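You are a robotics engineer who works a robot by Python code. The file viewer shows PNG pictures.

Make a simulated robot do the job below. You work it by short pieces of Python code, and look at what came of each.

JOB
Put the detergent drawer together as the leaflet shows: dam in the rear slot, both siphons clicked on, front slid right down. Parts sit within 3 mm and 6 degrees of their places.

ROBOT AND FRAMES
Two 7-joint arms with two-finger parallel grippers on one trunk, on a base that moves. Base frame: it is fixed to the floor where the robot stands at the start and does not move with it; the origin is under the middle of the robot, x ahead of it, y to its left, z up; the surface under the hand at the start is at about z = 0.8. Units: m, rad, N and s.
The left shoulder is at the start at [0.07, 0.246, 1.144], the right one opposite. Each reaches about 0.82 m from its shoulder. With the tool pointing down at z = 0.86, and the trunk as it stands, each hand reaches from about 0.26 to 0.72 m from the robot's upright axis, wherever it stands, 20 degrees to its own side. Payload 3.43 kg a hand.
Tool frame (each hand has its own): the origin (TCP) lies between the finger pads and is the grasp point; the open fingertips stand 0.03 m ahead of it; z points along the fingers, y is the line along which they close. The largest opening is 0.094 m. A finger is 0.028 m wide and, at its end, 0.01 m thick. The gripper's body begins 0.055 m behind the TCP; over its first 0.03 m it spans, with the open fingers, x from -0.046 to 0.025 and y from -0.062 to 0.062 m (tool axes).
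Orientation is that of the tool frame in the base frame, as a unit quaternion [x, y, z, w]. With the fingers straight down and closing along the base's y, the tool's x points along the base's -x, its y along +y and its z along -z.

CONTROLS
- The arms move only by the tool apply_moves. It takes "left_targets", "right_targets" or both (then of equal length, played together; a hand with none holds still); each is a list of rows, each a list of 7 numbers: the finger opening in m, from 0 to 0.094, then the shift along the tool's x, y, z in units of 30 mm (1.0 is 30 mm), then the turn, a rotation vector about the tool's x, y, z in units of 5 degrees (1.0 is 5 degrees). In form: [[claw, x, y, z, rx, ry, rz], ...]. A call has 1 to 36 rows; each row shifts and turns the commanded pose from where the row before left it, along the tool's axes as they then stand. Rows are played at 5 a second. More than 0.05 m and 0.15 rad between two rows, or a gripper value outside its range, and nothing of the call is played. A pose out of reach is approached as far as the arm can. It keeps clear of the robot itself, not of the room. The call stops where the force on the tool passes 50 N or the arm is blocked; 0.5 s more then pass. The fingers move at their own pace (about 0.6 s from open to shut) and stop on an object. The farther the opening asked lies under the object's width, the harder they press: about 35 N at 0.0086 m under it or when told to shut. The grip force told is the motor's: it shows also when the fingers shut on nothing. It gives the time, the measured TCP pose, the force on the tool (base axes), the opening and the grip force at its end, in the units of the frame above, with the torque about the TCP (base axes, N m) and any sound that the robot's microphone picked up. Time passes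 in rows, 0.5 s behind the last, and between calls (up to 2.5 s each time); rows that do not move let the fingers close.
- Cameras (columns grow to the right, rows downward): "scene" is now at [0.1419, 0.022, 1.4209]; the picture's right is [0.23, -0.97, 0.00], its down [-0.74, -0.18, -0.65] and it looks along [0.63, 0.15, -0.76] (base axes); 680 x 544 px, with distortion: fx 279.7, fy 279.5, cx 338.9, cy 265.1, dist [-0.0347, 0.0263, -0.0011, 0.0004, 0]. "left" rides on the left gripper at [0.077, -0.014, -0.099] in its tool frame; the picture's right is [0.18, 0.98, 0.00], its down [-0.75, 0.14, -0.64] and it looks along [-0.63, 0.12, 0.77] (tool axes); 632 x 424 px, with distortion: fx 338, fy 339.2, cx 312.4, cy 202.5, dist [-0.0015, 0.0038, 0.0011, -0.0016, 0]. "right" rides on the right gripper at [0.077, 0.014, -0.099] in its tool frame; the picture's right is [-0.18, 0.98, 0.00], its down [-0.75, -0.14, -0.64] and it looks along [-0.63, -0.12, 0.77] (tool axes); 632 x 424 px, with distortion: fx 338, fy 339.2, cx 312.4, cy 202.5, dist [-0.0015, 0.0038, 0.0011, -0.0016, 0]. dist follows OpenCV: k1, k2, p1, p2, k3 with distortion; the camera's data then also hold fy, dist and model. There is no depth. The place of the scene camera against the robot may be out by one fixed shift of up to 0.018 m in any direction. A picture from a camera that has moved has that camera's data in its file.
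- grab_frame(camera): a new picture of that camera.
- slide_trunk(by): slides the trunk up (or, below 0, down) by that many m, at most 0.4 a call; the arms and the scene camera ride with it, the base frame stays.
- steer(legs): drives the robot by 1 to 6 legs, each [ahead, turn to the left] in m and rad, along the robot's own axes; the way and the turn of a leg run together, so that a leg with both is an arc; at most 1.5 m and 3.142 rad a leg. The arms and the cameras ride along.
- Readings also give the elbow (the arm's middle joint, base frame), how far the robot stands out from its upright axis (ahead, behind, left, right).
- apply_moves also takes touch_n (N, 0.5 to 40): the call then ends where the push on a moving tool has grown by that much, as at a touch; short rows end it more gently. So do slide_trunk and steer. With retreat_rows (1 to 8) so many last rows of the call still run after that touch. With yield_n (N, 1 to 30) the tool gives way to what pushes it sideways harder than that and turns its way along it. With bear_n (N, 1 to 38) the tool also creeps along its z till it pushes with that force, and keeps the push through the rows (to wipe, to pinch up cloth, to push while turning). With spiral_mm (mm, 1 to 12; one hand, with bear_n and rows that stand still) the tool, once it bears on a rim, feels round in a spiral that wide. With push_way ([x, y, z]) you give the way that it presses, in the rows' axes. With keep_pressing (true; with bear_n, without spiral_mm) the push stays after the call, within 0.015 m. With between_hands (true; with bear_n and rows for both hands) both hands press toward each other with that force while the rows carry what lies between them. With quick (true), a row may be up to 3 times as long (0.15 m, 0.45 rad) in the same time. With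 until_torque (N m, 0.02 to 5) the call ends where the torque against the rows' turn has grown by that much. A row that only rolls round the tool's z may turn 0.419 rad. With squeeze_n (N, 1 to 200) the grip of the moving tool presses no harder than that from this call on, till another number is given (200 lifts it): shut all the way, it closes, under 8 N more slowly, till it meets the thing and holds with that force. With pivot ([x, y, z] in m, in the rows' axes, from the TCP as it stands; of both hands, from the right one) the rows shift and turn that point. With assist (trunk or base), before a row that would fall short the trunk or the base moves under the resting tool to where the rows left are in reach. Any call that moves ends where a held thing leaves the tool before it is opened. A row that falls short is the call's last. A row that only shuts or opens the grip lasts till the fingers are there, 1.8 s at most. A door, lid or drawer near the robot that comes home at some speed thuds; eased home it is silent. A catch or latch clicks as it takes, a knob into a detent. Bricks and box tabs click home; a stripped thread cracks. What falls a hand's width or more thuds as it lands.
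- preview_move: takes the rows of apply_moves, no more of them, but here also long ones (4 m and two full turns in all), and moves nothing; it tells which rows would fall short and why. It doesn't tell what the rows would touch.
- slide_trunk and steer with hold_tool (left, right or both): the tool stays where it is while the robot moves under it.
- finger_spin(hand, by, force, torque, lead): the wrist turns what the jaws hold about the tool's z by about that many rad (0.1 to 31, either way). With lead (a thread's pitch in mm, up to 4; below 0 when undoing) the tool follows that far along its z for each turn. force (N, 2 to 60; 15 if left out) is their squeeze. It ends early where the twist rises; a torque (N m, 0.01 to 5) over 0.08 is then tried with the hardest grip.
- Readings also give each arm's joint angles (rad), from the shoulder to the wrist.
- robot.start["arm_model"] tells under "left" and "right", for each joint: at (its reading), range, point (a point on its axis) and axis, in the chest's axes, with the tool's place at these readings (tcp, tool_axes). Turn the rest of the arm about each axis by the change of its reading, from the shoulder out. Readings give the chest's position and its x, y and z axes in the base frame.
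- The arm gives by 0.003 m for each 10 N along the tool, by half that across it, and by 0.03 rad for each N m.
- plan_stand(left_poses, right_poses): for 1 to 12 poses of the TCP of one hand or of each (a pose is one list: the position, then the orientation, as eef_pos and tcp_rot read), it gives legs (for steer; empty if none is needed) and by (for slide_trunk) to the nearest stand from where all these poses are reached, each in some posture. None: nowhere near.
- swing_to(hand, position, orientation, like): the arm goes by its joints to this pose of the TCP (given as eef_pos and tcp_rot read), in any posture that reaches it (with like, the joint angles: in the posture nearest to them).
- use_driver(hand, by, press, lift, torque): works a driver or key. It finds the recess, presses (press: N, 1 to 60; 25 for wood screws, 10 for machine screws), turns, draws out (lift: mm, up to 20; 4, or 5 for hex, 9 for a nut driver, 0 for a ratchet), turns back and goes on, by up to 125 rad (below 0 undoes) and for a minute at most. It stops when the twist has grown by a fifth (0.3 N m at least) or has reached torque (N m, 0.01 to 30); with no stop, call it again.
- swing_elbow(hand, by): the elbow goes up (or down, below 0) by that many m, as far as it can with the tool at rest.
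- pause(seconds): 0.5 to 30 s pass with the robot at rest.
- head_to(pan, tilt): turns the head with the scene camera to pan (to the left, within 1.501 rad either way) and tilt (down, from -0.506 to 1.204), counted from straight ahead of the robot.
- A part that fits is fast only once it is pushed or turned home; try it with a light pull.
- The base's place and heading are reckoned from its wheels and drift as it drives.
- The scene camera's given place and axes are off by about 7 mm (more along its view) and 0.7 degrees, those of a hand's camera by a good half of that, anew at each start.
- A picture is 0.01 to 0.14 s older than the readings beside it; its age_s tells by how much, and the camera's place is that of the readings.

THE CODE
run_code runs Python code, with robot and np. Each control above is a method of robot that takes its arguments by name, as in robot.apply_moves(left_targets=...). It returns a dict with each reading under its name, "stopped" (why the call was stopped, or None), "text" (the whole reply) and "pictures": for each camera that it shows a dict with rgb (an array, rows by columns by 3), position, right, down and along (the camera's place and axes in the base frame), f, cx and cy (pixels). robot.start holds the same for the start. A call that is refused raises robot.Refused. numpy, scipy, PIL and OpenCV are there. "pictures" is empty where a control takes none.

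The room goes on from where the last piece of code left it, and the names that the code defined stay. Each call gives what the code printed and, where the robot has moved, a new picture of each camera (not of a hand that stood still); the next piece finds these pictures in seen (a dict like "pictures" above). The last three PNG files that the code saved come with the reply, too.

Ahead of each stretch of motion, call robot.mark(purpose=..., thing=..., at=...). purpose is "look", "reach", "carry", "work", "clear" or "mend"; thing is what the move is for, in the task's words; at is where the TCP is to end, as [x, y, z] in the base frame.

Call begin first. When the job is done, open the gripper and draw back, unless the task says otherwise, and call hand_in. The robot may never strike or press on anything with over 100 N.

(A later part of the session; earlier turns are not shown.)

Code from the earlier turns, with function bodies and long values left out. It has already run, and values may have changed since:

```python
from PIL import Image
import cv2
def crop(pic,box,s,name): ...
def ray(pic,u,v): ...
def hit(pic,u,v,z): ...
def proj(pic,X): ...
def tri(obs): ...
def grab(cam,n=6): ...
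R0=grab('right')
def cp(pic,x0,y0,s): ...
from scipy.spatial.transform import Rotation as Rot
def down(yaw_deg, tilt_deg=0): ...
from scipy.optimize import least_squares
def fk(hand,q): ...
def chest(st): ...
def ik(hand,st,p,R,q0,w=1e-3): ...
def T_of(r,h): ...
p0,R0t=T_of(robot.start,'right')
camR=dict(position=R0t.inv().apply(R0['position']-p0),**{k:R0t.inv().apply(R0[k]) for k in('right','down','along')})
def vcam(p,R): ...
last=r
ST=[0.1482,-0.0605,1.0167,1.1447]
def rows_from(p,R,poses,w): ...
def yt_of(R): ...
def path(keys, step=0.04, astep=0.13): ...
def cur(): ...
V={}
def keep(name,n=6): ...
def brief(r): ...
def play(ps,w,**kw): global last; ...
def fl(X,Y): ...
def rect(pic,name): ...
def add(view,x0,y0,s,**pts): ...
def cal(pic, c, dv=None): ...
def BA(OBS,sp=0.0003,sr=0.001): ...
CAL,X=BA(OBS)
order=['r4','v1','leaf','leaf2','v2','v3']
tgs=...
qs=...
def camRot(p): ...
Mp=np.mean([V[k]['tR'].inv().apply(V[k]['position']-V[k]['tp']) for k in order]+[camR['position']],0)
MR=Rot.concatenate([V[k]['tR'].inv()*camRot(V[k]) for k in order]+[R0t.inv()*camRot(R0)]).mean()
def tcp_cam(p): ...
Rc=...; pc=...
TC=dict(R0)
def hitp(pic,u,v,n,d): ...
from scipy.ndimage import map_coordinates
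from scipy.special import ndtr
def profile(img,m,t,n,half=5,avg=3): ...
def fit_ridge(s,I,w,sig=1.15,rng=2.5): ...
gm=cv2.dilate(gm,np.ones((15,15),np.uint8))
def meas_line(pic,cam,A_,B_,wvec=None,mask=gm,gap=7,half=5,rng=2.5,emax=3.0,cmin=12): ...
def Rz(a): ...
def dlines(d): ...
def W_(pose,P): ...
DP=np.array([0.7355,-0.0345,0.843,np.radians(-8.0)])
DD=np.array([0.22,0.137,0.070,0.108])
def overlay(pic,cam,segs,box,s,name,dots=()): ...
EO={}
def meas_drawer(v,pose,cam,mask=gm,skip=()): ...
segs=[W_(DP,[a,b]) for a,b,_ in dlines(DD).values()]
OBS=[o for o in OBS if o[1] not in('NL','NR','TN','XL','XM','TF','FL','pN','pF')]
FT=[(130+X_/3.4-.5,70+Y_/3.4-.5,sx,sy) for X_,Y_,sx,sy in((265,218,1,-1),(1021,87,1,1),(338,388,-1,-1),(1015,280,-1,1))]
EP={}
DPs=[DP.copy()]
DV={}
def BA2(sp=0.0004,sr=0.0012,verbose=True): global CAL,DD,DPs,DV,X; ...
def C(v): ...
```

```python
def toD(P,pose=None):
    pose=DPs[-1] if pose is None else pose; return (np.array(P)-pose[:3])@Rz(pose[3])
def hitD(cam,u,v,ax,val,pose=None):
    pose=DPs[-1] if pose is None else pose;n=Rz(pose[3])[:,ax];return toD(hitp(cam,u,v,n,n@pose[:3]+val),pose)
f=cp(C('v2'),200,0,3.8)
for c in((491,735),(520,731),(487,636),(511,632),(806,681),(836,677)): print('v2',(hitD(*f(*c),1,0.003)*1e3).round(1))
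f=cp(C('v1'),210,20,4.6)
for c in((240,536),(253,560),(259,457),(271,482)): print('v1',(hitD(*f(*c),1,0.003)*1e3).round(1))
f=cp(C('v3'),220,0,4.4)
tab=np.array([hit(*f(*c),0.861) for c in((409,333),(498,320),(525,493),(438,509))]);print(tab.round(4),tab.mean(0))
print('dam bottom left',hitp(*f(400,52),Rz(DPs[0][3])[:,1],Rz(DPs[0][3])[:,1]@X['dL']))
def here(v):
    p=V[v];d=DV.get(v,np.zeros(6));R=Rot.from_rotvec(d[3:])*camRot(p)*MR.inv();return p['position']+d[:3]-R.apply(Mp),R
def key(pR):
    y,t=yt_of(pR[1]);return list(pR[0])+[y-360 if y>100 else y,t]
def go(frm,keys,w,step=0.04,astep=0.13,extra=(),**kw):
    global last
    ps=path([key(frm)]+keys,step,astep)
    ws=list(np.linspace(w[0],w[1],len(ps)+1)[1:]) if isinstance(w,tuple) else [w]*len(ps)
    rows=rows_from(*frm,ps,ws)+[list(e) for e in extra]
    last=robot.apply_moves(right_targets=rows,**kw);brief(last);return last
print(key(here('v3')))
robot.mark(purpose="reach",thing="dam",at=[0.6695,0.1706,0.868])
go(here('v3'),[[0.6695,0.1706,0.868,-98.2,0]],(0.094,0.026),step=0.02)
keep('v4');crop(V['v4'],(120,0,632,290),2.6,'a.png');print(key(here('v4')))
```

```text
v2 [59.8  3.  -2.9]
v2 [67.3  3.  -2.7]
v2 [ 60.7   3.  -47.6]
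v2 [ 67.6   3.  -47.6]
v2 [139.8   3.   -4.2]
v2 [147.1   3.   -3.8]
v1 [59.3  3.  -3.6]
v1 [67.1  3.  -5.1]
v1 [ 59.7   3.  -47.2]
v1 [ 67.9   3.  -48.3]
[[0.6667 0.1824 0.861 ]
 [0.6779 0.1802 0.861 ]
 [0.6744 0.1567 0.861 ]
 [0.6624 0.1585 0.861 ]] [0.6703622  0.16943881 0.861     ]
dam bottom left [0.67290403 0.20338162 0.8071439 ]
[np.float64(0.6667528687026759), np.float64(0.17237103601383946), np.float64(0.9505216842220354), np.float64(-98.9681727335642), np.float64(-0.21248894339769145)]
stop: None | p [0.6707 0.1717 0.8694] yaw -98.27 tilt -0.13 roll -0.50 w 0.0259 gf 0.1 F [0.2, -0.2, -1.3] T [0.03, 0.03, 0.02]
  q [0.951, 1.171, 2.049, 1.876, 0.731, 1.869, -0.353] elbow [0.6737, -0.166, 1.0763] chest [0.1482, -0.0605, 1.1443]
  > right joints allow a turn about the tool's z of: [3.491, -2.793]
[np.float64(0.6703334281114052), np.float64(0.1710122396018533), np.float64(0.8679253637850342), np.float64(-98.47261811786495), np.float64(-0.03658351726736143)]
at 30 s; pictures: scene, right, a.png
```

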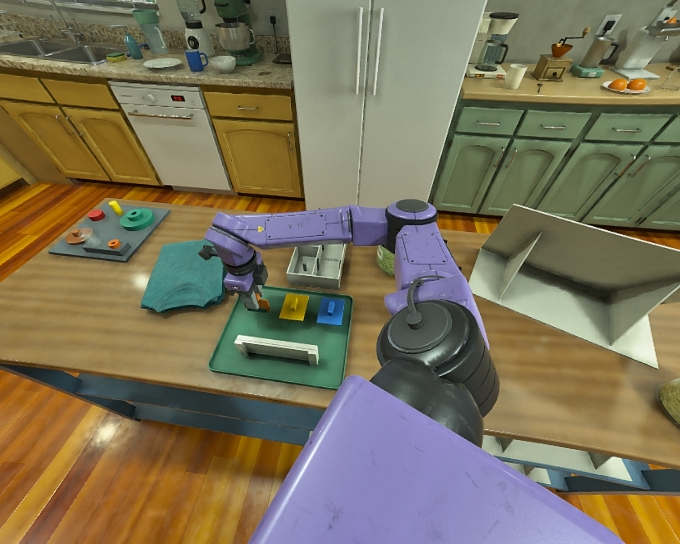

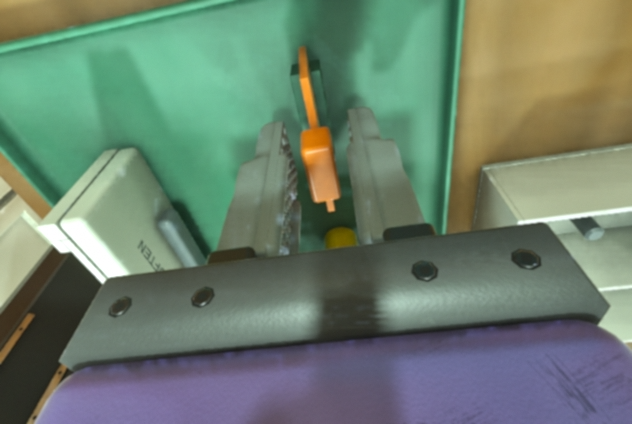

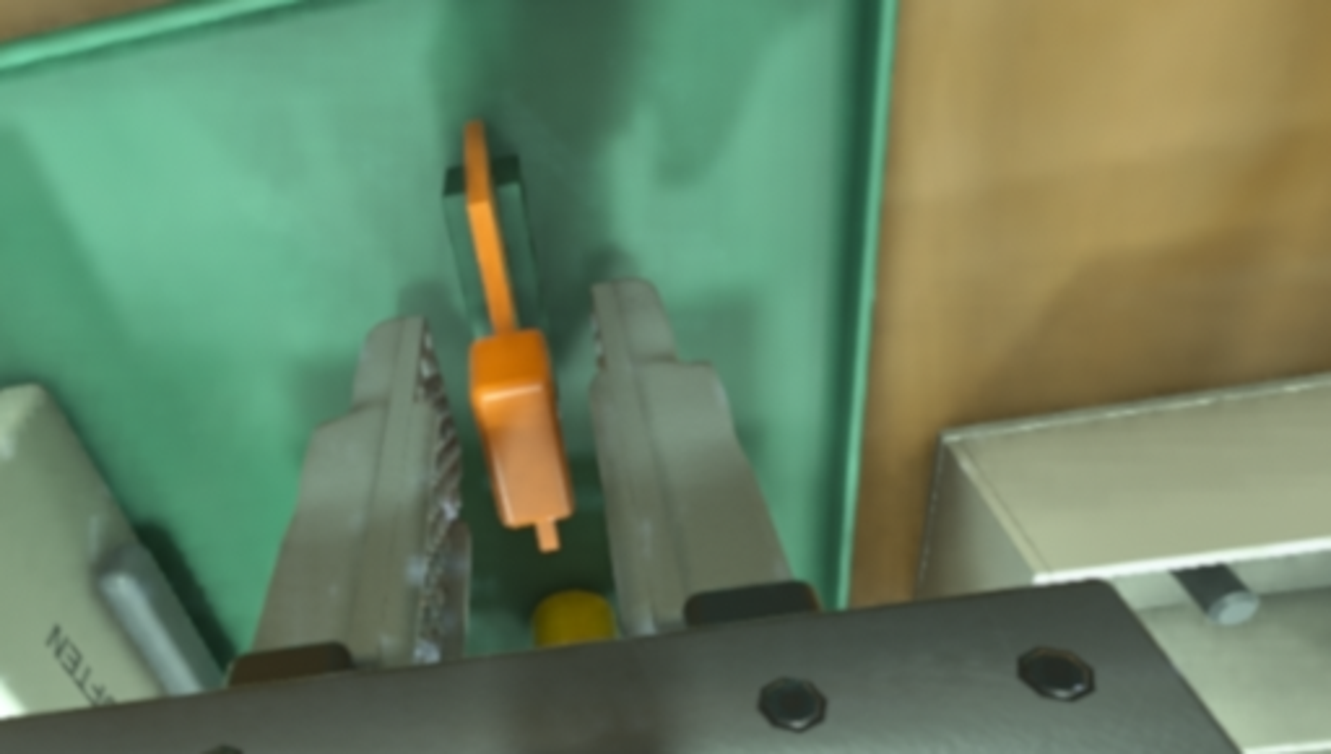

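```python
add('v4',120,0,2.6,dL=(479,205),dR=(550,551),dLb=(473,120),D_pN=(1236,607))
add('v3',220,0,4.4,dLb=(400,52))
add('r4',0,0,5,dLb=(968,603))
meas_drawer('v4',DPs[0],C('v4'))
BA2()
p,R=here('v4')
for k in('dL','dR','dLb'): print(k,X[k].round(4),(R.inv().apply(X[k]-p)*1e3).round(1))
f=cp(cal(TC,CAL),120,0,2.6)
print([(hit(*f(*c),0.007)*1e3).round(1) for c in((475,402),(552,388),(574,515),(502,529))])
print([(hit(*f(*c),0.0304)*1e3).round(1) for c in((425,315),(591,285))])
print(X['D_pN'])
```

```text
cal [-4.2  2.6  0.2 -0.7  3.4  3.7 -2.6] sd [0.3 0.9 1.2 1.9 1.8 1.8 2.7] ft [0.0136 0.0303] [[0.4, 0.4], [-0.4, 0.0], [0.2, -0.0], [-0.8, 0.6]]
dims [220.1 136.8  69.9 108.6]
drawer [ 0.7329 -0.0348  0.8465] -8.23 [0.5 0.6 1.5 2.4]
  r4 [ 0.1  0.  -0.   0.3 -0.4  0.9] 0.1
  v1 [-1.1  0.  -0.1  0.1  2.6  0.9] 0.11
  v2 [ 0.4  0.4 -0.   0.4 -0.5 -0.4] 0.11
  v3 [ 0.2 -0.3  0.2 -1.  -0.9 -1.1] 0.11
  v4 [-0.  -0.1 -0.1 -0.3  0.2 -0. ] 0.02
[(('v1', 'D_pNb'), array([0.1, 0.8]))]
dL [0.6743 0.2031 0.8459] [32.5 -0.7 22. ]
dR [0.6648 0.138  0.846 ] [-33.3  -0.5  21.9]
dLb [0.6724 0.2029 0.8025] [32.  -2.3 65.4]
[array([10.2, -5.6,  7. ]), array([10.4,  5.6,  7. ]), array([-13.2,   5.7,   7. ]), array([-13.9,  -6.1,   7. ])]
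[array([ 13.6, -13.6,  30.4]), array([13.8, 13.6, 30.4])]
[ 0.05382799  0.10334736 -0.01547608]
at 30 s; pictures: none, as the robot has not moved
```

```python
last=robot.apply_moves(right_targets=[[0,0,0,0,0,0,0]],squeeze_n=30);brief(last)
if 0.006<last['right_width']<0.014:
    keep('v5',3)
    h=here('v5');sl=W_(DPs[-1],(0.0636,0.0354,0));yw=np.degrees(DPs[-1][3])-90
    robot.mark(purpose="carry",thing="dam",at=[sl[0],sl[1],0.865])
    go(h,[[h[0][0],h[0][1],0.90,yw,0],[h[0][0]+0.035,h[0][1]-0.03,0.942,yw,0],[sl[0]-0.02,sl[1]+0.03,0.938,yw,0],[sl[0],sl[1],0.92,yw,0]],0.0,step=0.028)
    keep('v6');crop(V['v6'],(0,0,632,290),2.2,'a.png');print(sl,key(here('v6')))
    S6=grab('scene');crop(S6,(260,190,380,310),8,'b.png')
```

```text
stop: None | p [0.6702 0.1716 0.8691] yaw -98.27 tilt -0.13 roll -0.50 w 0.015 gf 29.3 F [0.0, -0.4, 0.2] T [0.0, -0.02, -0.01]
  q [0.951, 1.171, 2.049, 1.878, 0.731, 1.869, -0.351] elbow [0.6737, -0.166, 1.0763] chest [0.1482, -0.0606, 1.1443]
  > right joints allow a turn about the tool's z of: [3.491, -2.793]
at 31 s; pictures: scene, right
```

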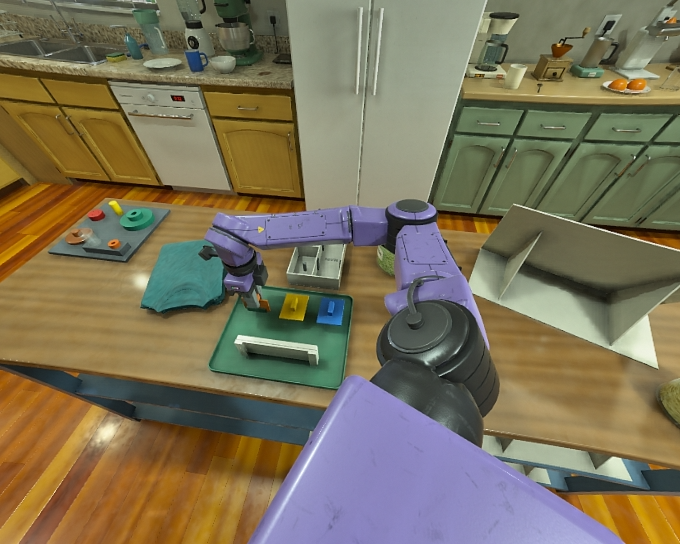

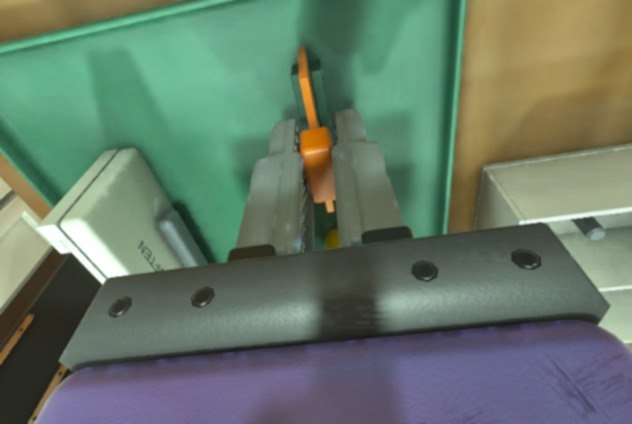

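```python
r=robot.grab_frame(camera='right');print(r['text'])
keep('v5',4);crop(V['v5'],(220,30,420,270),4.5,'a.png')
```

```text
taken
at 31 s; pictures: a.png
```

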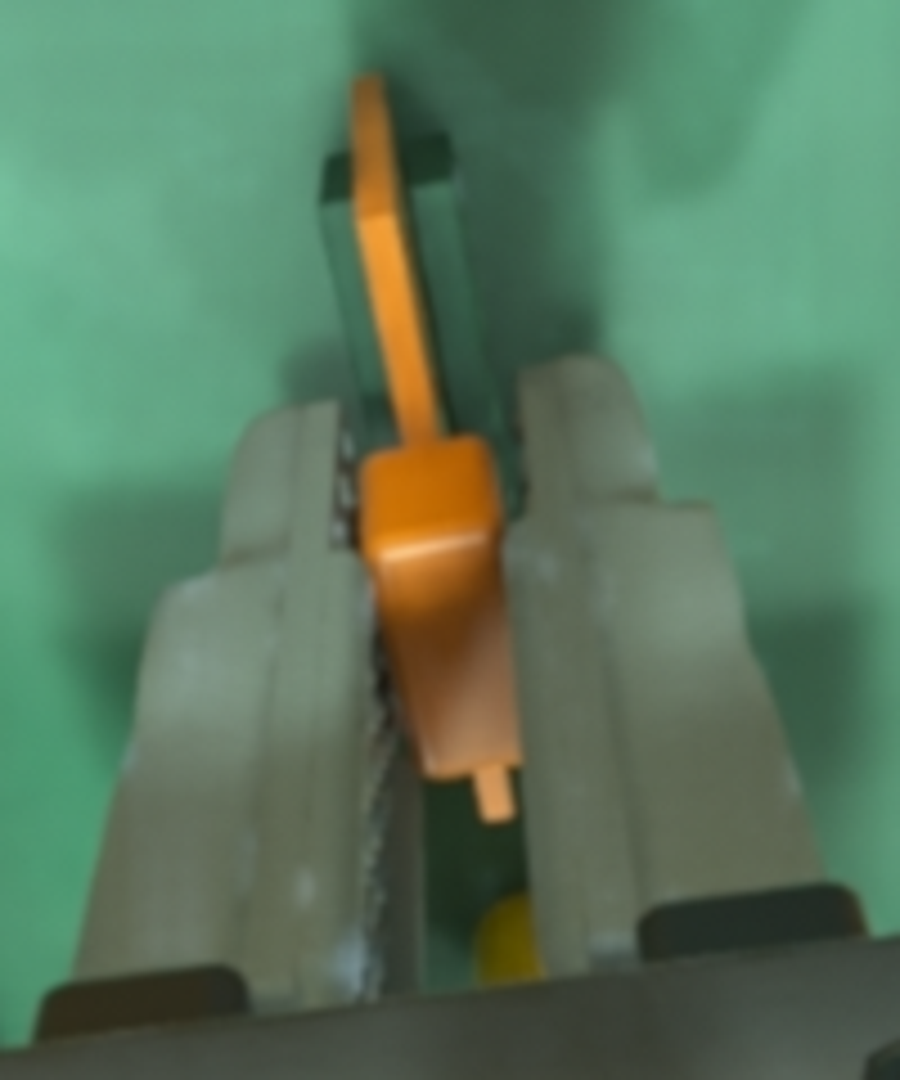

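```python
f=cp(cal(TC,CAL),130,70,3.4)
for c in((212,333),(236,338),(285,481),(306,483)):
    print(c,[(hitp(*f(*c),[0,1,0],y)*1e3).round(1) for y in(-0.047,-0.045)])
f=cp(cal(TC,CAL),220,30,4.5)
for c in((330,548),(352,548),(524,516),(507,523),(338,399),(520,367)): print(c,(hitp(*f(*c),[1,0,0],0.0138)*1e3).round(1))
crop(V['leaf'],(150,125,250,275),7,'a.png')
```

```text
(212, 333) [array([ 13.6, -47. ,   4.7]), array([ 15.8, -45. ,   1. ])]
(236, 338) [array([  9.8, -47. ,   9.2]), array([ 12.1, -45. ,   5.3])]
(285, 481) [array([ -8.3, -47. ,   4.5]), array([ -5.3, -45. ,   0.8])]
(306, 483) [array([-12.8, -47. ,   9.1]), array([ -9.7, -45. ,   5.2])]
(330, 548) [13.8 -8.2  4. ]
(352, 548) [13.8 -6.4  3.4]
(524, 516) [13.8  7.5  4. ]
(507, 523) [13.8  6.1  3.4]
(338, 399) [13.8 -8.5 30.4]
(520, 367) [13.8  8.7 30.4]
at 31 s; pictures: a.png
```

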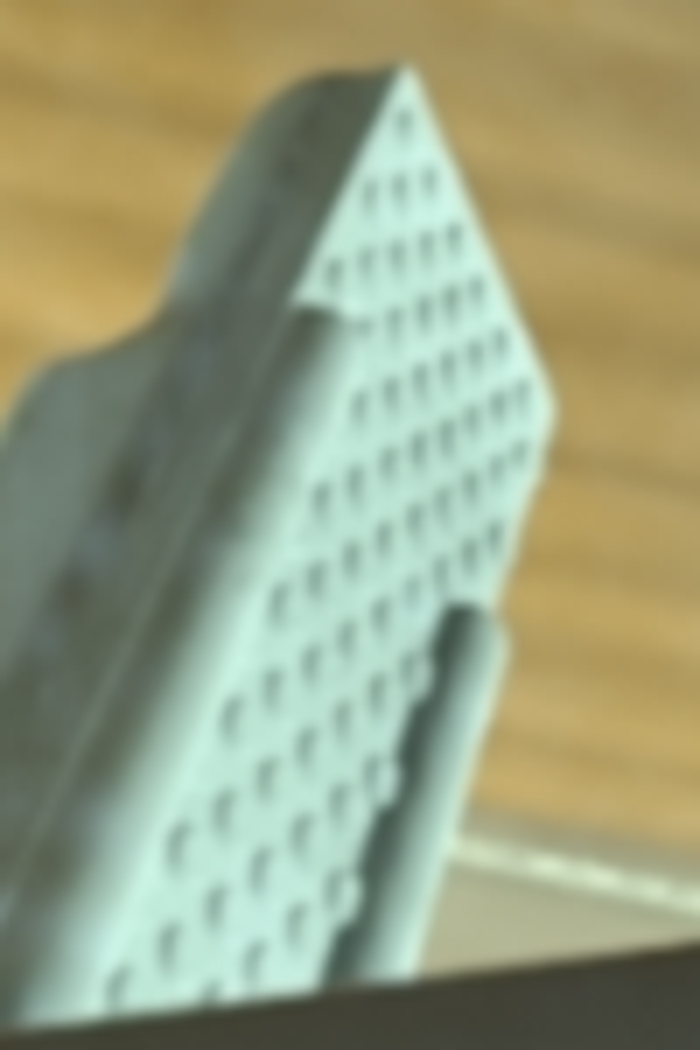

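```python
h=here('v5')
robot.mark(purpose="mend",thing="dam",at=[h[0][0],h[0][1],h[0][2]+0.006])
last=robot.apply_moves(right_targets=[[0.021,0,0,0,0,0,0],[0.021,-0.0005/0.03,-0.001/0.03,-0.006/0.03,0,0,0],[0.021,0,0,0,0,0,0],[0,0,0,0,0,0,0]]);brief(last)
keep('v5',4);crop(V['v5'],(220,30,420,270),4.5,'a.png')
```

```text
stop: None | p [0.6696 0.1725 0.873 ] yaw -98.27 tilt -0.13 roll -0.50 w 0.0111 gf 30.6 F [1.7, -0.1, -0.2] T [-0.01, 0.02, 0.0]
  q [0.965, 1.175, 2.047, 1.885, 0.735, 1.883, -0.354] elbow [0.675, -0.1662, 1.0757] chest [0.1483, -0.0605, 1.1443]
  > right joints allow a turn about the tool's z of: [3.491, -2.793]
at 33 s; pictures: scene, right, a.png
```

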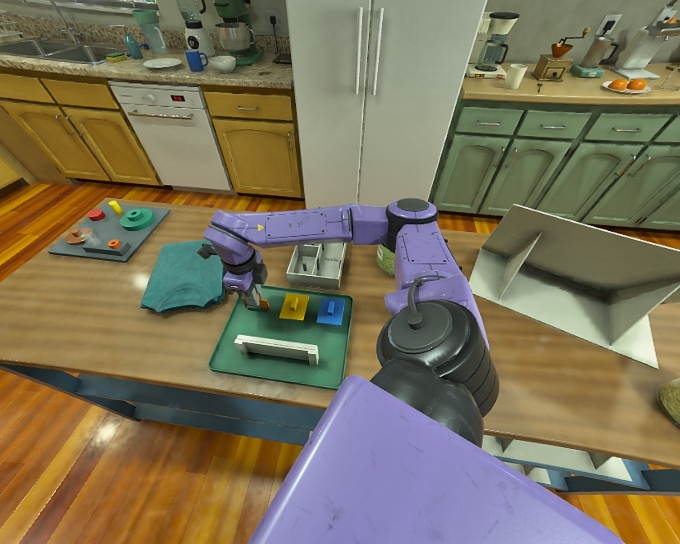

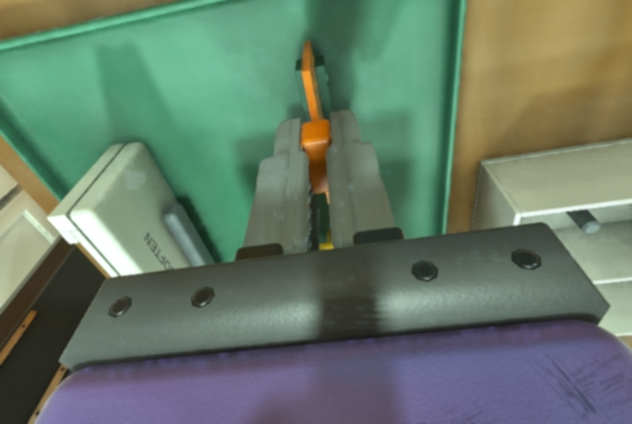

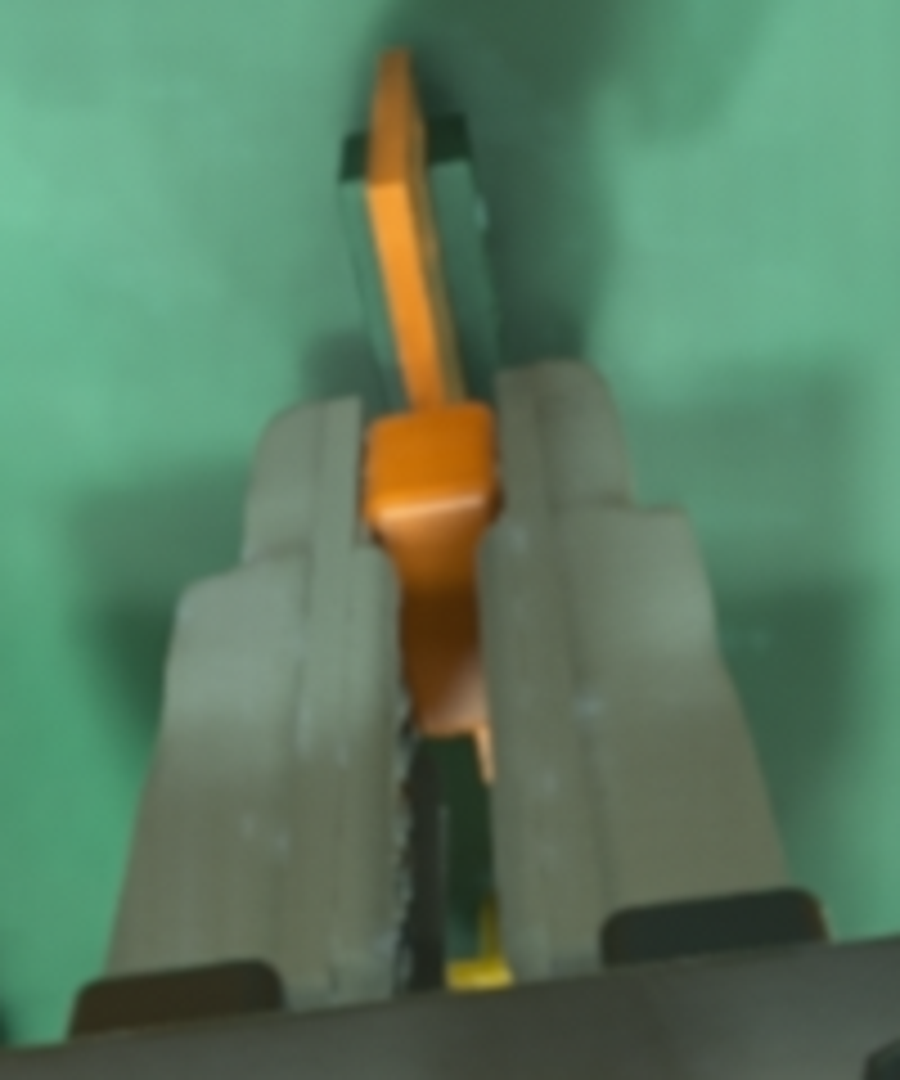

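```python
h=here('v5');print(key(h));sl=W_(DPs[-1],(0.0636,0.035,0));yw=np.degrees(DPs[-1][3])-90
robot.mark(purpose="carry",thing="dam",at=[sl[0],sl[1],0.871])
go(h,[[h[0][0],h[0][1],0.905,yw,0],[h[0][0]+0.03,h[0][1]-0.03,0.948,yw,0],[sl[0]-0.02,sl[1]+0.03,0.942,yw,0],[sl[0],sl[1],0.924,yw,0]],0.0,step=0.028)
keep('v6');crop(V['v6'],(0,0,632,290),2.2,'a.png');print(sl,key(here('v6')))
S6=grab('scene');crop(S6,(260,190,380,310),8,'b.png')
```

```text
[np.float64(0.6704942758028769), np.float64(0.17148724210661465), np.float64(0.8728800189407724), np.float64(-98.40840144332947), np.float64(-0.08573162394488602)]
stop: None | p [ 0.8006 -0.009   0.9263] yaw -97.86 tilt 0.21 roll 0.42 w 0.0111 gf 30.5 F [0.8, 0.7, -1.5] T [0.0, 0.02, 0.0]
  q [0.977, 1.752, 2.016, 1.855, 1.11, 1.689, -0.808] elbow [0.6325, -0.2944, 1.1676] chest [0.1482, -0.0609, 1.1442]
  > right joints allow a turn about the tool's z of: [3.84, -2.094]
[ 0.80087726 -0.00921121  0.84648264] [np.float64(0.7998053017338284), np.float64(-0.008581778333467419), np.float64(0.9272427188405618), np.float64(-98.04240305623641), np.float64(0.16730677534716984)]
at 36 s; pictures: scene, right, a.png, b.png
```

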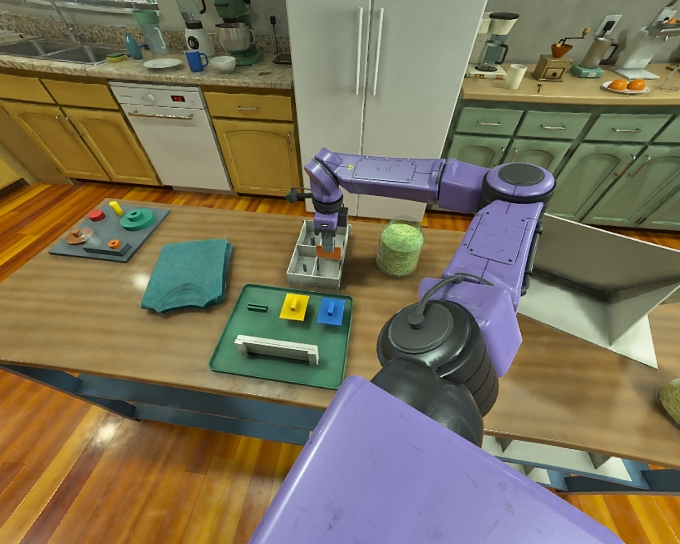

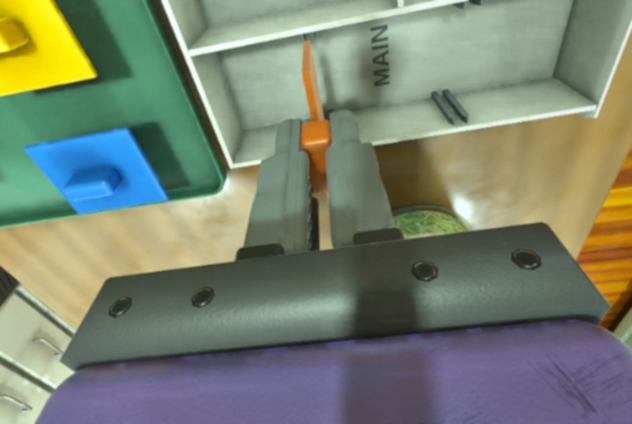

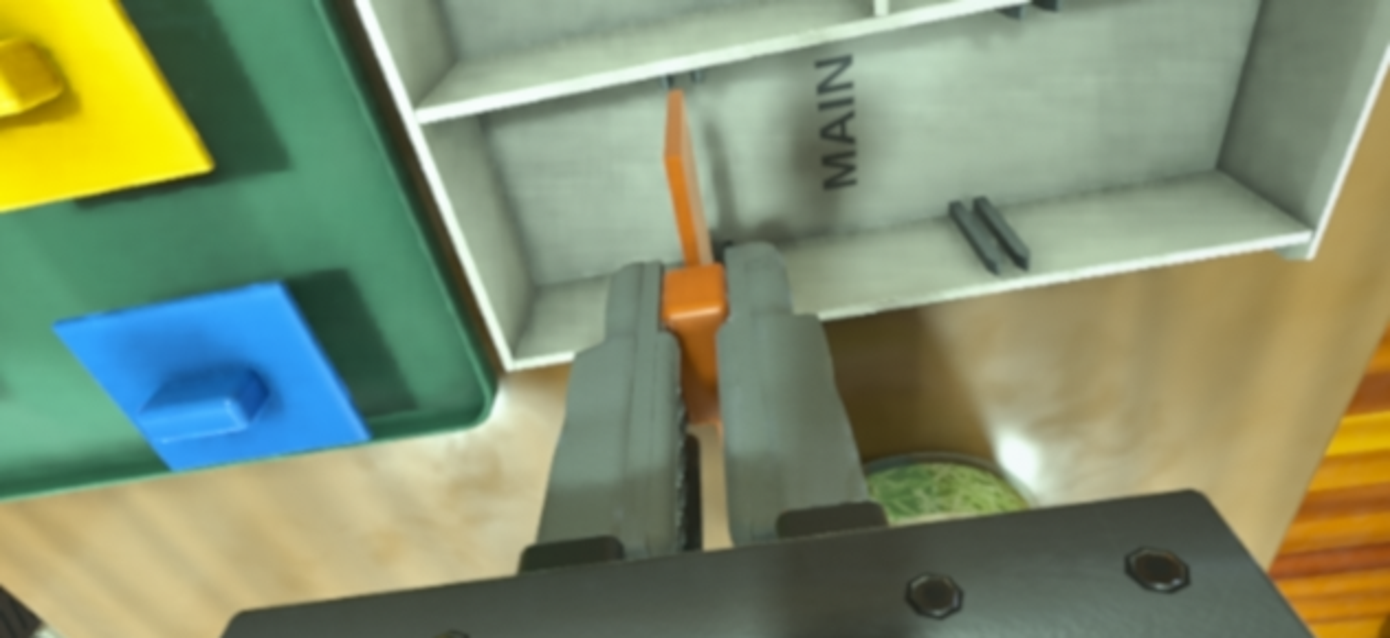

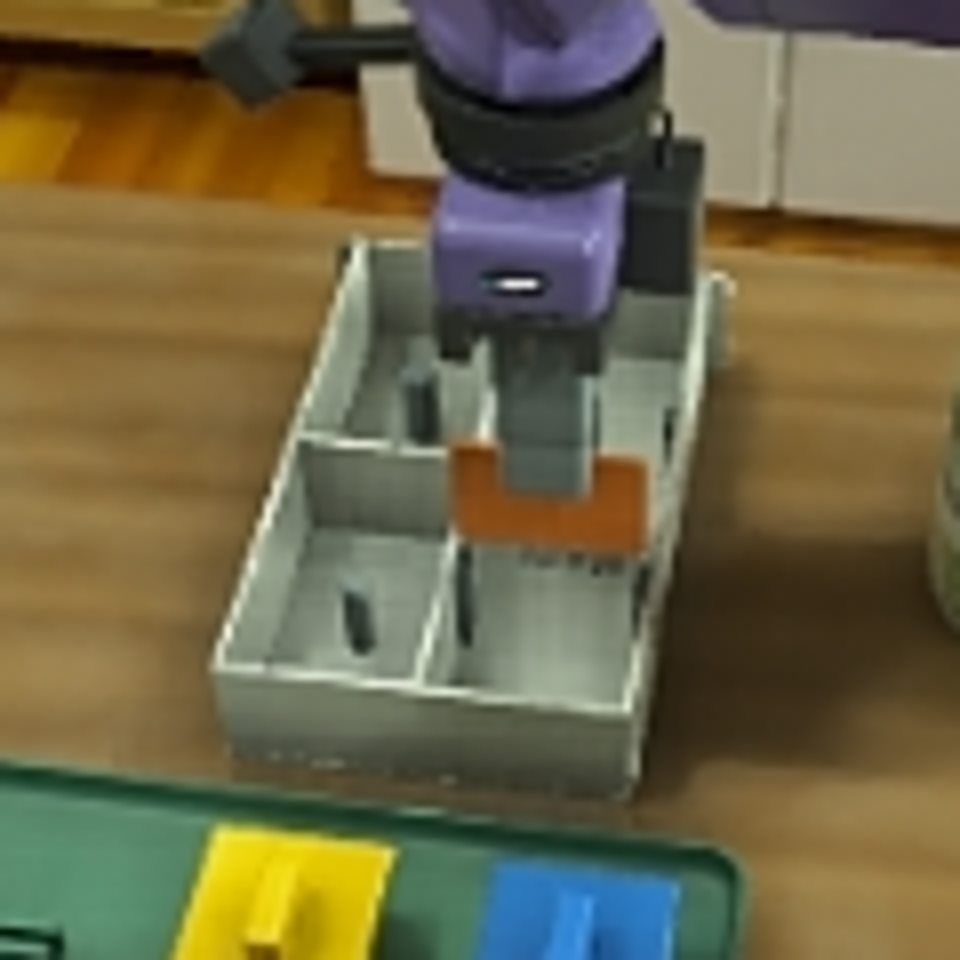

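```python
def mk(polys):
    m=np.zeros((424,632),np.uint8)
    cv2.fillPoly(m,[np.array([(55,424),(60,355),(104,277),(546,222),(612,305),(632,340),(632,424)],np.int32)],1)
    for p in polys: cv2.fillPoly(m,[np.array(p,np.int32)],1)
    return cv2.dilate(m,np.ones((15,15),np.uint8))
fing=[(235,262),(260,160),(277,120),(352,108),(375,145),(403,240)]
m6=mk([fing,[(303,32),(320,32),(326,120),(308,120)]])
def relock(v,mask,skip=(),it=3):
    # quick fit of this view's own small pose error against the drawer, then measure
    d=DV.get(v,np.zeros(6)).copy();pose=DPs[EP.get(v,0)];dl=dlines(DD)
    for i in range(it):
        cam=cal(V[v],CAL,d);o=[]
        for k,(a,b,ax) in dl.items():
            if k in skip: continue
            o+=[(k,)+x for x in meas_line(V[v],cam,W_(pose,a),W_(pose,b),Rz(pose[3])[:,ax]*0.003,mask=mask,rng=5 if i==0 else 2.5,half=8 if i==0 else 5,emax=5 if i==0 else 3)]
        Pw=W_(pose,[np.array(dl[x[0]][0])*(1-x[1])+np.array(dl[x[0]][1])*x[1] for x in o])
        g=lambda d:np.r_[np.sum((proj(cal(V[v],CAL,d),Pw)-[x[2] for x in o])*[x[3] for x in o],1)/0.4,d/([0.001]*3+[0.002]*3)]
        s=least_squares(g,d,x_scale=1e-3,loss='soft_l1');d=s.x
    keepi=np.abs(s.fun[:-6])<2
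    EO[v]=[x for x,kk in zip(o,keepi) if kk];DV[v]=d
    print(v,{k:sum(1 for x in EO[v] if x[0]==k) for k in dl},(d*1e3).round(1),'rms',(np.std(s.fun[:-6][keepi])*0.4).round(2))
relock('v6',m6)
add('v6',0,0,2.2,yFR=(215,170),bNL=(53,325),bFL=(280,284),bFR=(371,440))
add('v1',150,0,4.4,bFR=(163,149),bFL=(411,60))
add('v5',220,30,4.5,dL2=(388,184))
relock('v5',mk([fing]))
BA2()
crop(V['v6'],(270,10,370,150),8,'a.png')
segs=[W_(DPs[-1],[a,b]) for a,b,_ in dlines(DD).values()]+[W_(DPs[-1],[(a,0.0015,-0.003),(a,0.0684,-0.003)]) for a in(0.0636,0.1436)]
overlay(V['v6'],C('v6'),segs,(160,0,632,190),2.9,'b.png')
p5,R5=here('v5')
for k in('dL','dR','dLb'): print(k,(R5.inv().apply(X[k]-p5)*1e3).round(1))
p,R=here('v6');print(toD(p),key((p,R)),np.degrees(np.arcsin(R.apply([0,1,0])[2])))
```

```text
v6 {'R': 27, 'Lf': 0, 'M': 29, 'N': 25, 'F': 0, 'X': 0} [-0.5 -0.6 -0.4  0.4  0.5  0.5] rms 0.1
v5 {'R': 0, 'Lf': 16, 'M': 3, 'N': 0, 'F': 0, 'X': 0} [-0.1 -0.7  0.4 -0.3  0.1 -0.1] rms 0.08
cal [-4.2  2.8  0.5  0.   3.8  3.2 -3.8] sd [0.3 0.9 1.2 1.6 1.6 1.5 2.6] ft [0.0136 0.0303] [[0.3, 0.3], [-0.4, 0.0], [0.1, -0.1], [-0.8, 0.5]]
dims [220.1 136.8  70.  108.6]
drawer [ 0.7332 -0.0345  0.8464] -8.22 [0.4 0.5 1.5 1.9]
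  r4 [ 0.1  0.1  0.   0.5 -0.5  1.1] 0.1
  v1 [-0.9  0.1 -0.2  0.1  2.3  1.2] 0.09
  v2 [ 0.5  0.6 -0.1  0.3 -0.8 -0.5] 0.13
  v3 [ 0.2 -0.2  0.2 -0.7 -1.1 -0.9] 0.11
  v4 [ 0.1  0.  -0.2  0.   0.1  0. ] 0.02
  v5 [-0.  -0.4  0.3 -0.6 -0.1 -0.3] 0.09
  v6 [-0.1 -0.1 -0.1  0.3  0.5 -0.2] 0.1
[(('v1', 'yFR'), array([-1.1,  0.2])), (('v1', 'D_pNb'), array([0. , 0.7]))]
dL [32.3 -0.7 27.5]
dR [-33.4  -0.5  27.4]
dLb [31.9 -2.2 71.1]
[0.06209549 0.03505403 0.08070762] [np.float64(0.7996230835780191), np.float64(-0.008689735274665725), np.float64(0.9271088471789852), np.float64(-98.05544729480418), np.float64(0.15144879829497188)] 0.30187680474460343
at 36 s; pictures: a.png, b.png
```

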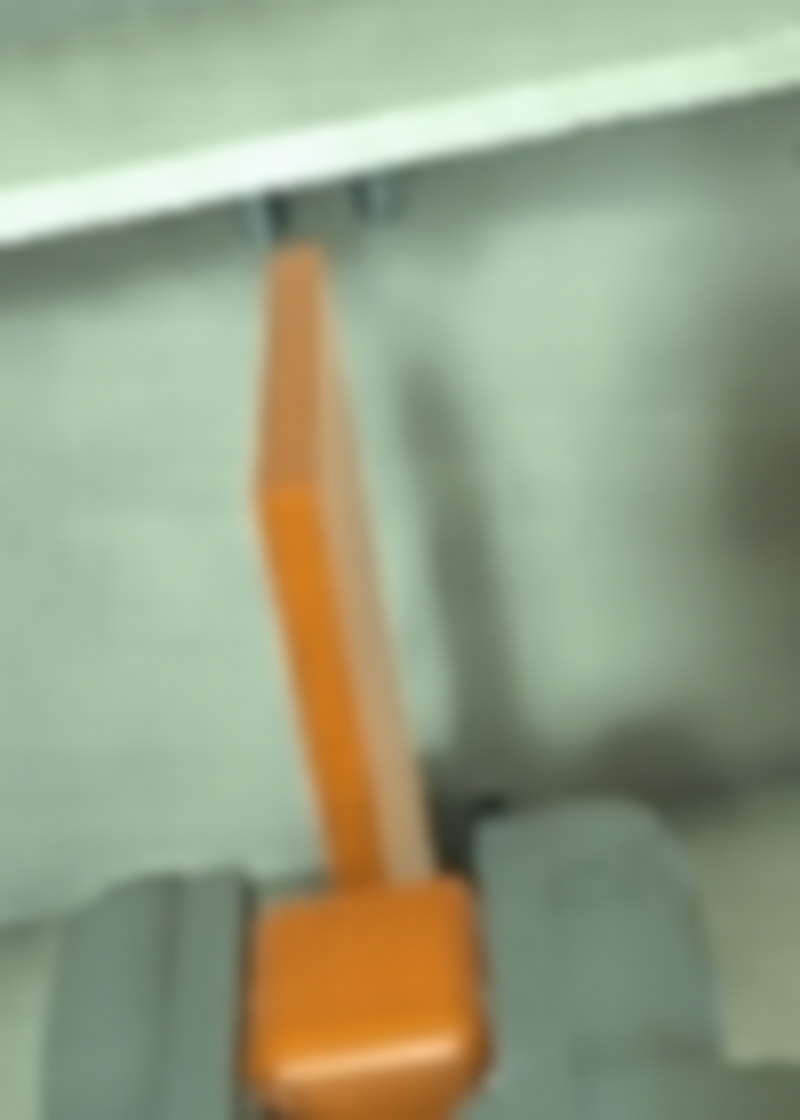

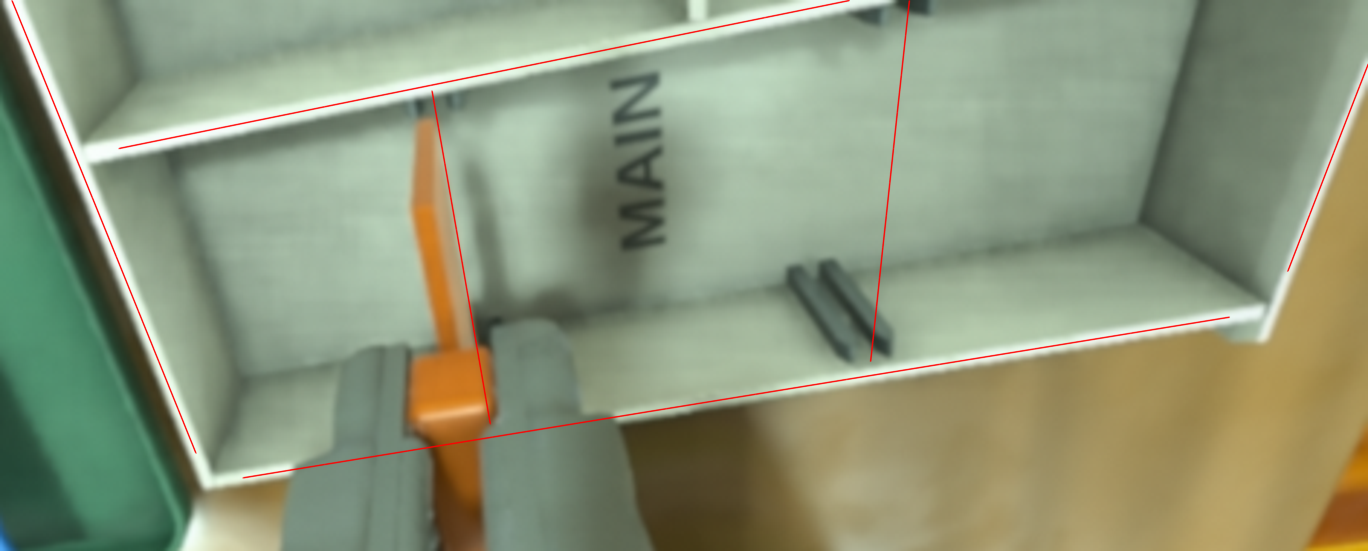

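```python
f=cp(cal(TC,CAL),270,10,8)
tb=hit(*f(298,244),0.0711);tt=hit(*f(286,488),0.0275);print(tb*1e3,tt*1e3)
p,R=here('v6')
print(toD(p+R.apply(tb))*1e3,toD(p+R.apply(tt))*1e3,toD(p+R.apply(tb-[0.0655,0,0]))*1e3)
f=cp(C('v6'),270,10,8)
print([hitD(*f(*c),2,-0.003)*1e3 for c in((260,220),(381,197))])
f=cp(cal(TC,CAL),220,30,4.5);print(hit(*f(395,48),0.0711)*1e3,hit(*f(388,184),0.0275)*1e3,hit(*f(428,400),0.0275)*1e3)
```

```text
[32.64739463  0.17102197 71.1       ] [33.14399821  0.00229813 27.5       ]
[62.54909719 67.51480479  9.52346321] [62.14892576 68.12551435 53.12050416] [62.73478681  2.01529681  9.69659305]
[array([59.82551875, 66.20007198, -3.        ]), array([67.59461363, 66.12983896, -3.        ])]
[32.52952882  0.40313538 71.1       ] [33.15158445  0.18412152 27.5       ] [13.49733394 -0.01956611 27.5       ]
at 36 s; pictures: none, as the robot has not moved
```

```python
def rel(R,ds,w,rots=None):
    # rows for shifts given in base axes (and small turns in tool axes, degrees)
    rows=[]
    for i,d in enumerate(ds):
        r=np.zeros(3) if rots is None or i>=len(rots) else np.array(rots[i],float)
        rows.append([float(w)]+[float(x) for x in R.inv().apply(d)/0.03]+[float(x) for x in r/5]);R=R*Rot.from_rotvec(np.radians(r))
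    return rows
def dD(a,b,z): return Rz(DPs[-1][3])@np.array([a,b,z])*1e-3
robot.mark(purpose="carry",thing="dam",at=[sl[0],sl[1],0.8705])
last=robot.apply_moves(right_targets=rel(R,[dD(1.2,0.1,-4),dD(0,0,-4),dD(0,0,-3),dD(0,0,-3),dD(0,0,-4)],0.0),touch_n=3);brief(last)
keep('v7');relock('v7',m6);p,R=here('v7');print(toD(p+R.apply(tb))*1e3,toD(p+R.apply(tb-[0.0655,0,0]))*1e3)
crop(V['v7'],(270,10,370,150),7,'a.png')
```

```text
stop: None | p [ 0.8008 -0.01    0.9099] yaw -97.86 tilt 0.21 roll 0.42 w 0.0111 gf 30.3 F [-1.1, -0.2, -0.4] T [0.0, 0.04, -0.01]
  q [0.972, 1.738, 1.974, 1.843, 1.117, 1.632, -0.784] elbow [0.6358, -0.2945, 1.1666] chest [0.1483, -0.061, 1.1442]
  > right joints allow a turn about the tool's z of: [3.665, -2.269]
v7 {'R': 32, 'Lf': 0, 'M': 32, 'N': 13, 'F': 0, 'X': 0} [-1.2  1.2  0.5  0.2  0.6 -1. ] rms 0.11
[63.73472208 67.32530898 -8.29864248] [63.92327309  1.82577762 -8.13789404]
at 38 s; pictures: scene, right, a.png
```

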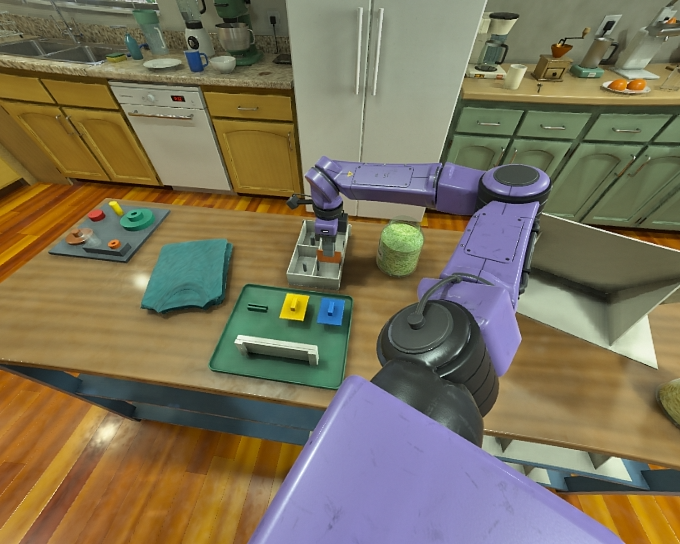

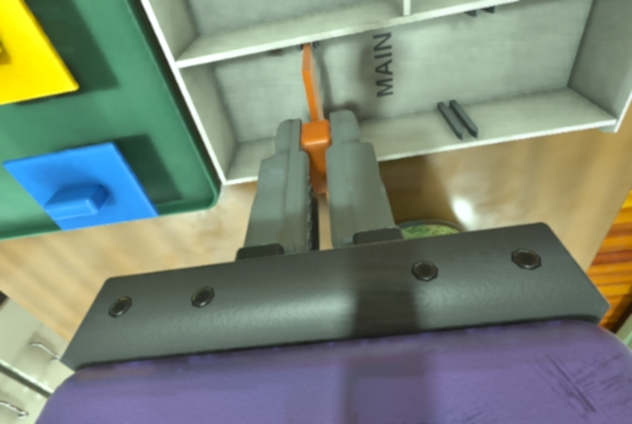

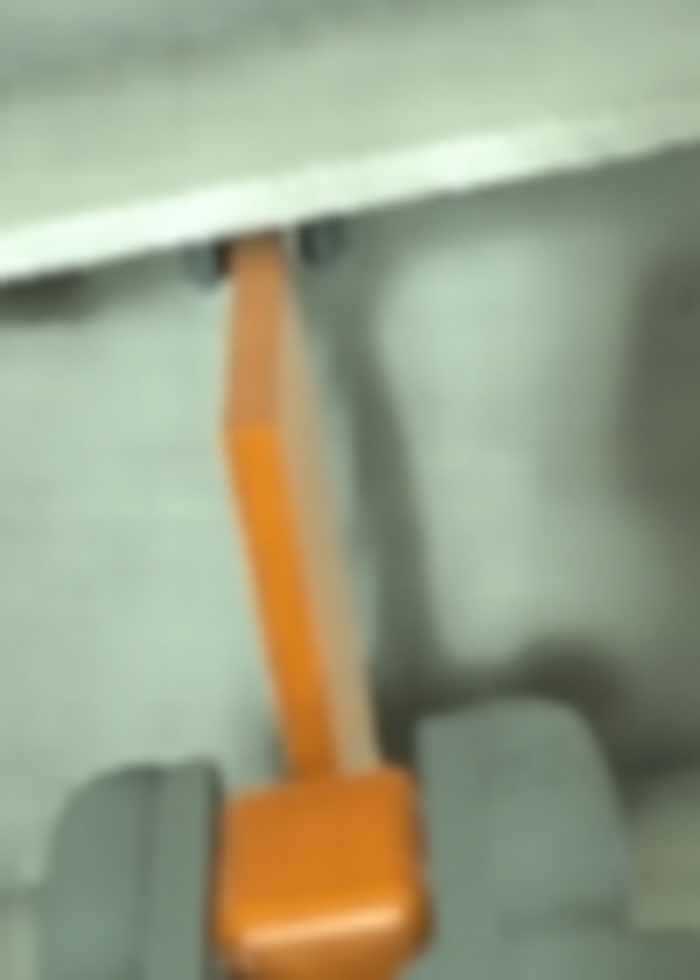

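```python
robot.mark(purpose="work",thing="dam",at=[sl[0],sl[1],0.8705])
last=robot.apply_moves(right_targets=rel(R,[dD(0.05,-0.02,-5)]*7+[dD(0,0,-2)]+[dD(0,0,-1)]*6,0.0),touch_n=5);brief(last)
keep('v8');relock('v8',m6);p,R=here('v8');print(toD(p+R.apply(tb))*1e3,toD(p+R.apply(tb-[0.0655,0,0]))*1e3)
crop(V['v8'],(270,10,370,150),7,'a.png');S6=grab('scene');crop(S6,(260,190,380,310),8,'b.png')
```

```text
stop: stopped in row 9 (right hand): the force on the tool changed by as much as was asked; the commanded pose now lies on the row's line, as far along as the tool got | p [ 0.8013 -0.0083  0.8749] yaw -97.86 tilt 0.23 roll 0.26 w 0.0111 gf 29.9 F [-0.2, 0.3, 0.6] T [0.05, 0.01, 0.0]
  q [0.962, 1.709, 1.897, 1.819, 1.127, 1.525, -0.738] elbow [0.6373, -0.287, 1.1594] chest [0.1481, -0.0611, 1.1442]
  > right joints allow a turn about the tool's z of: [3.665, -2.269]
  > stopped in row 9 (right hand): the force on the tool changed by as much as was asked; the commanded pose now lies on the row's line, as far along as the tool got
v8 {'R': 31, 'Lf': 0, 'M': 52, 'N': 0, 'F': 0, 'X': 2} [ 0.6  1.1 -0.7  0.8  0.3 -1.4] rms 0.17
[ 64.0714552   67.59915848 -43.80761755] [ 64.24263516   2.09943991 -43.7206354 ]
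at 40 s; pictures: scene, right, a.png, b.png
```

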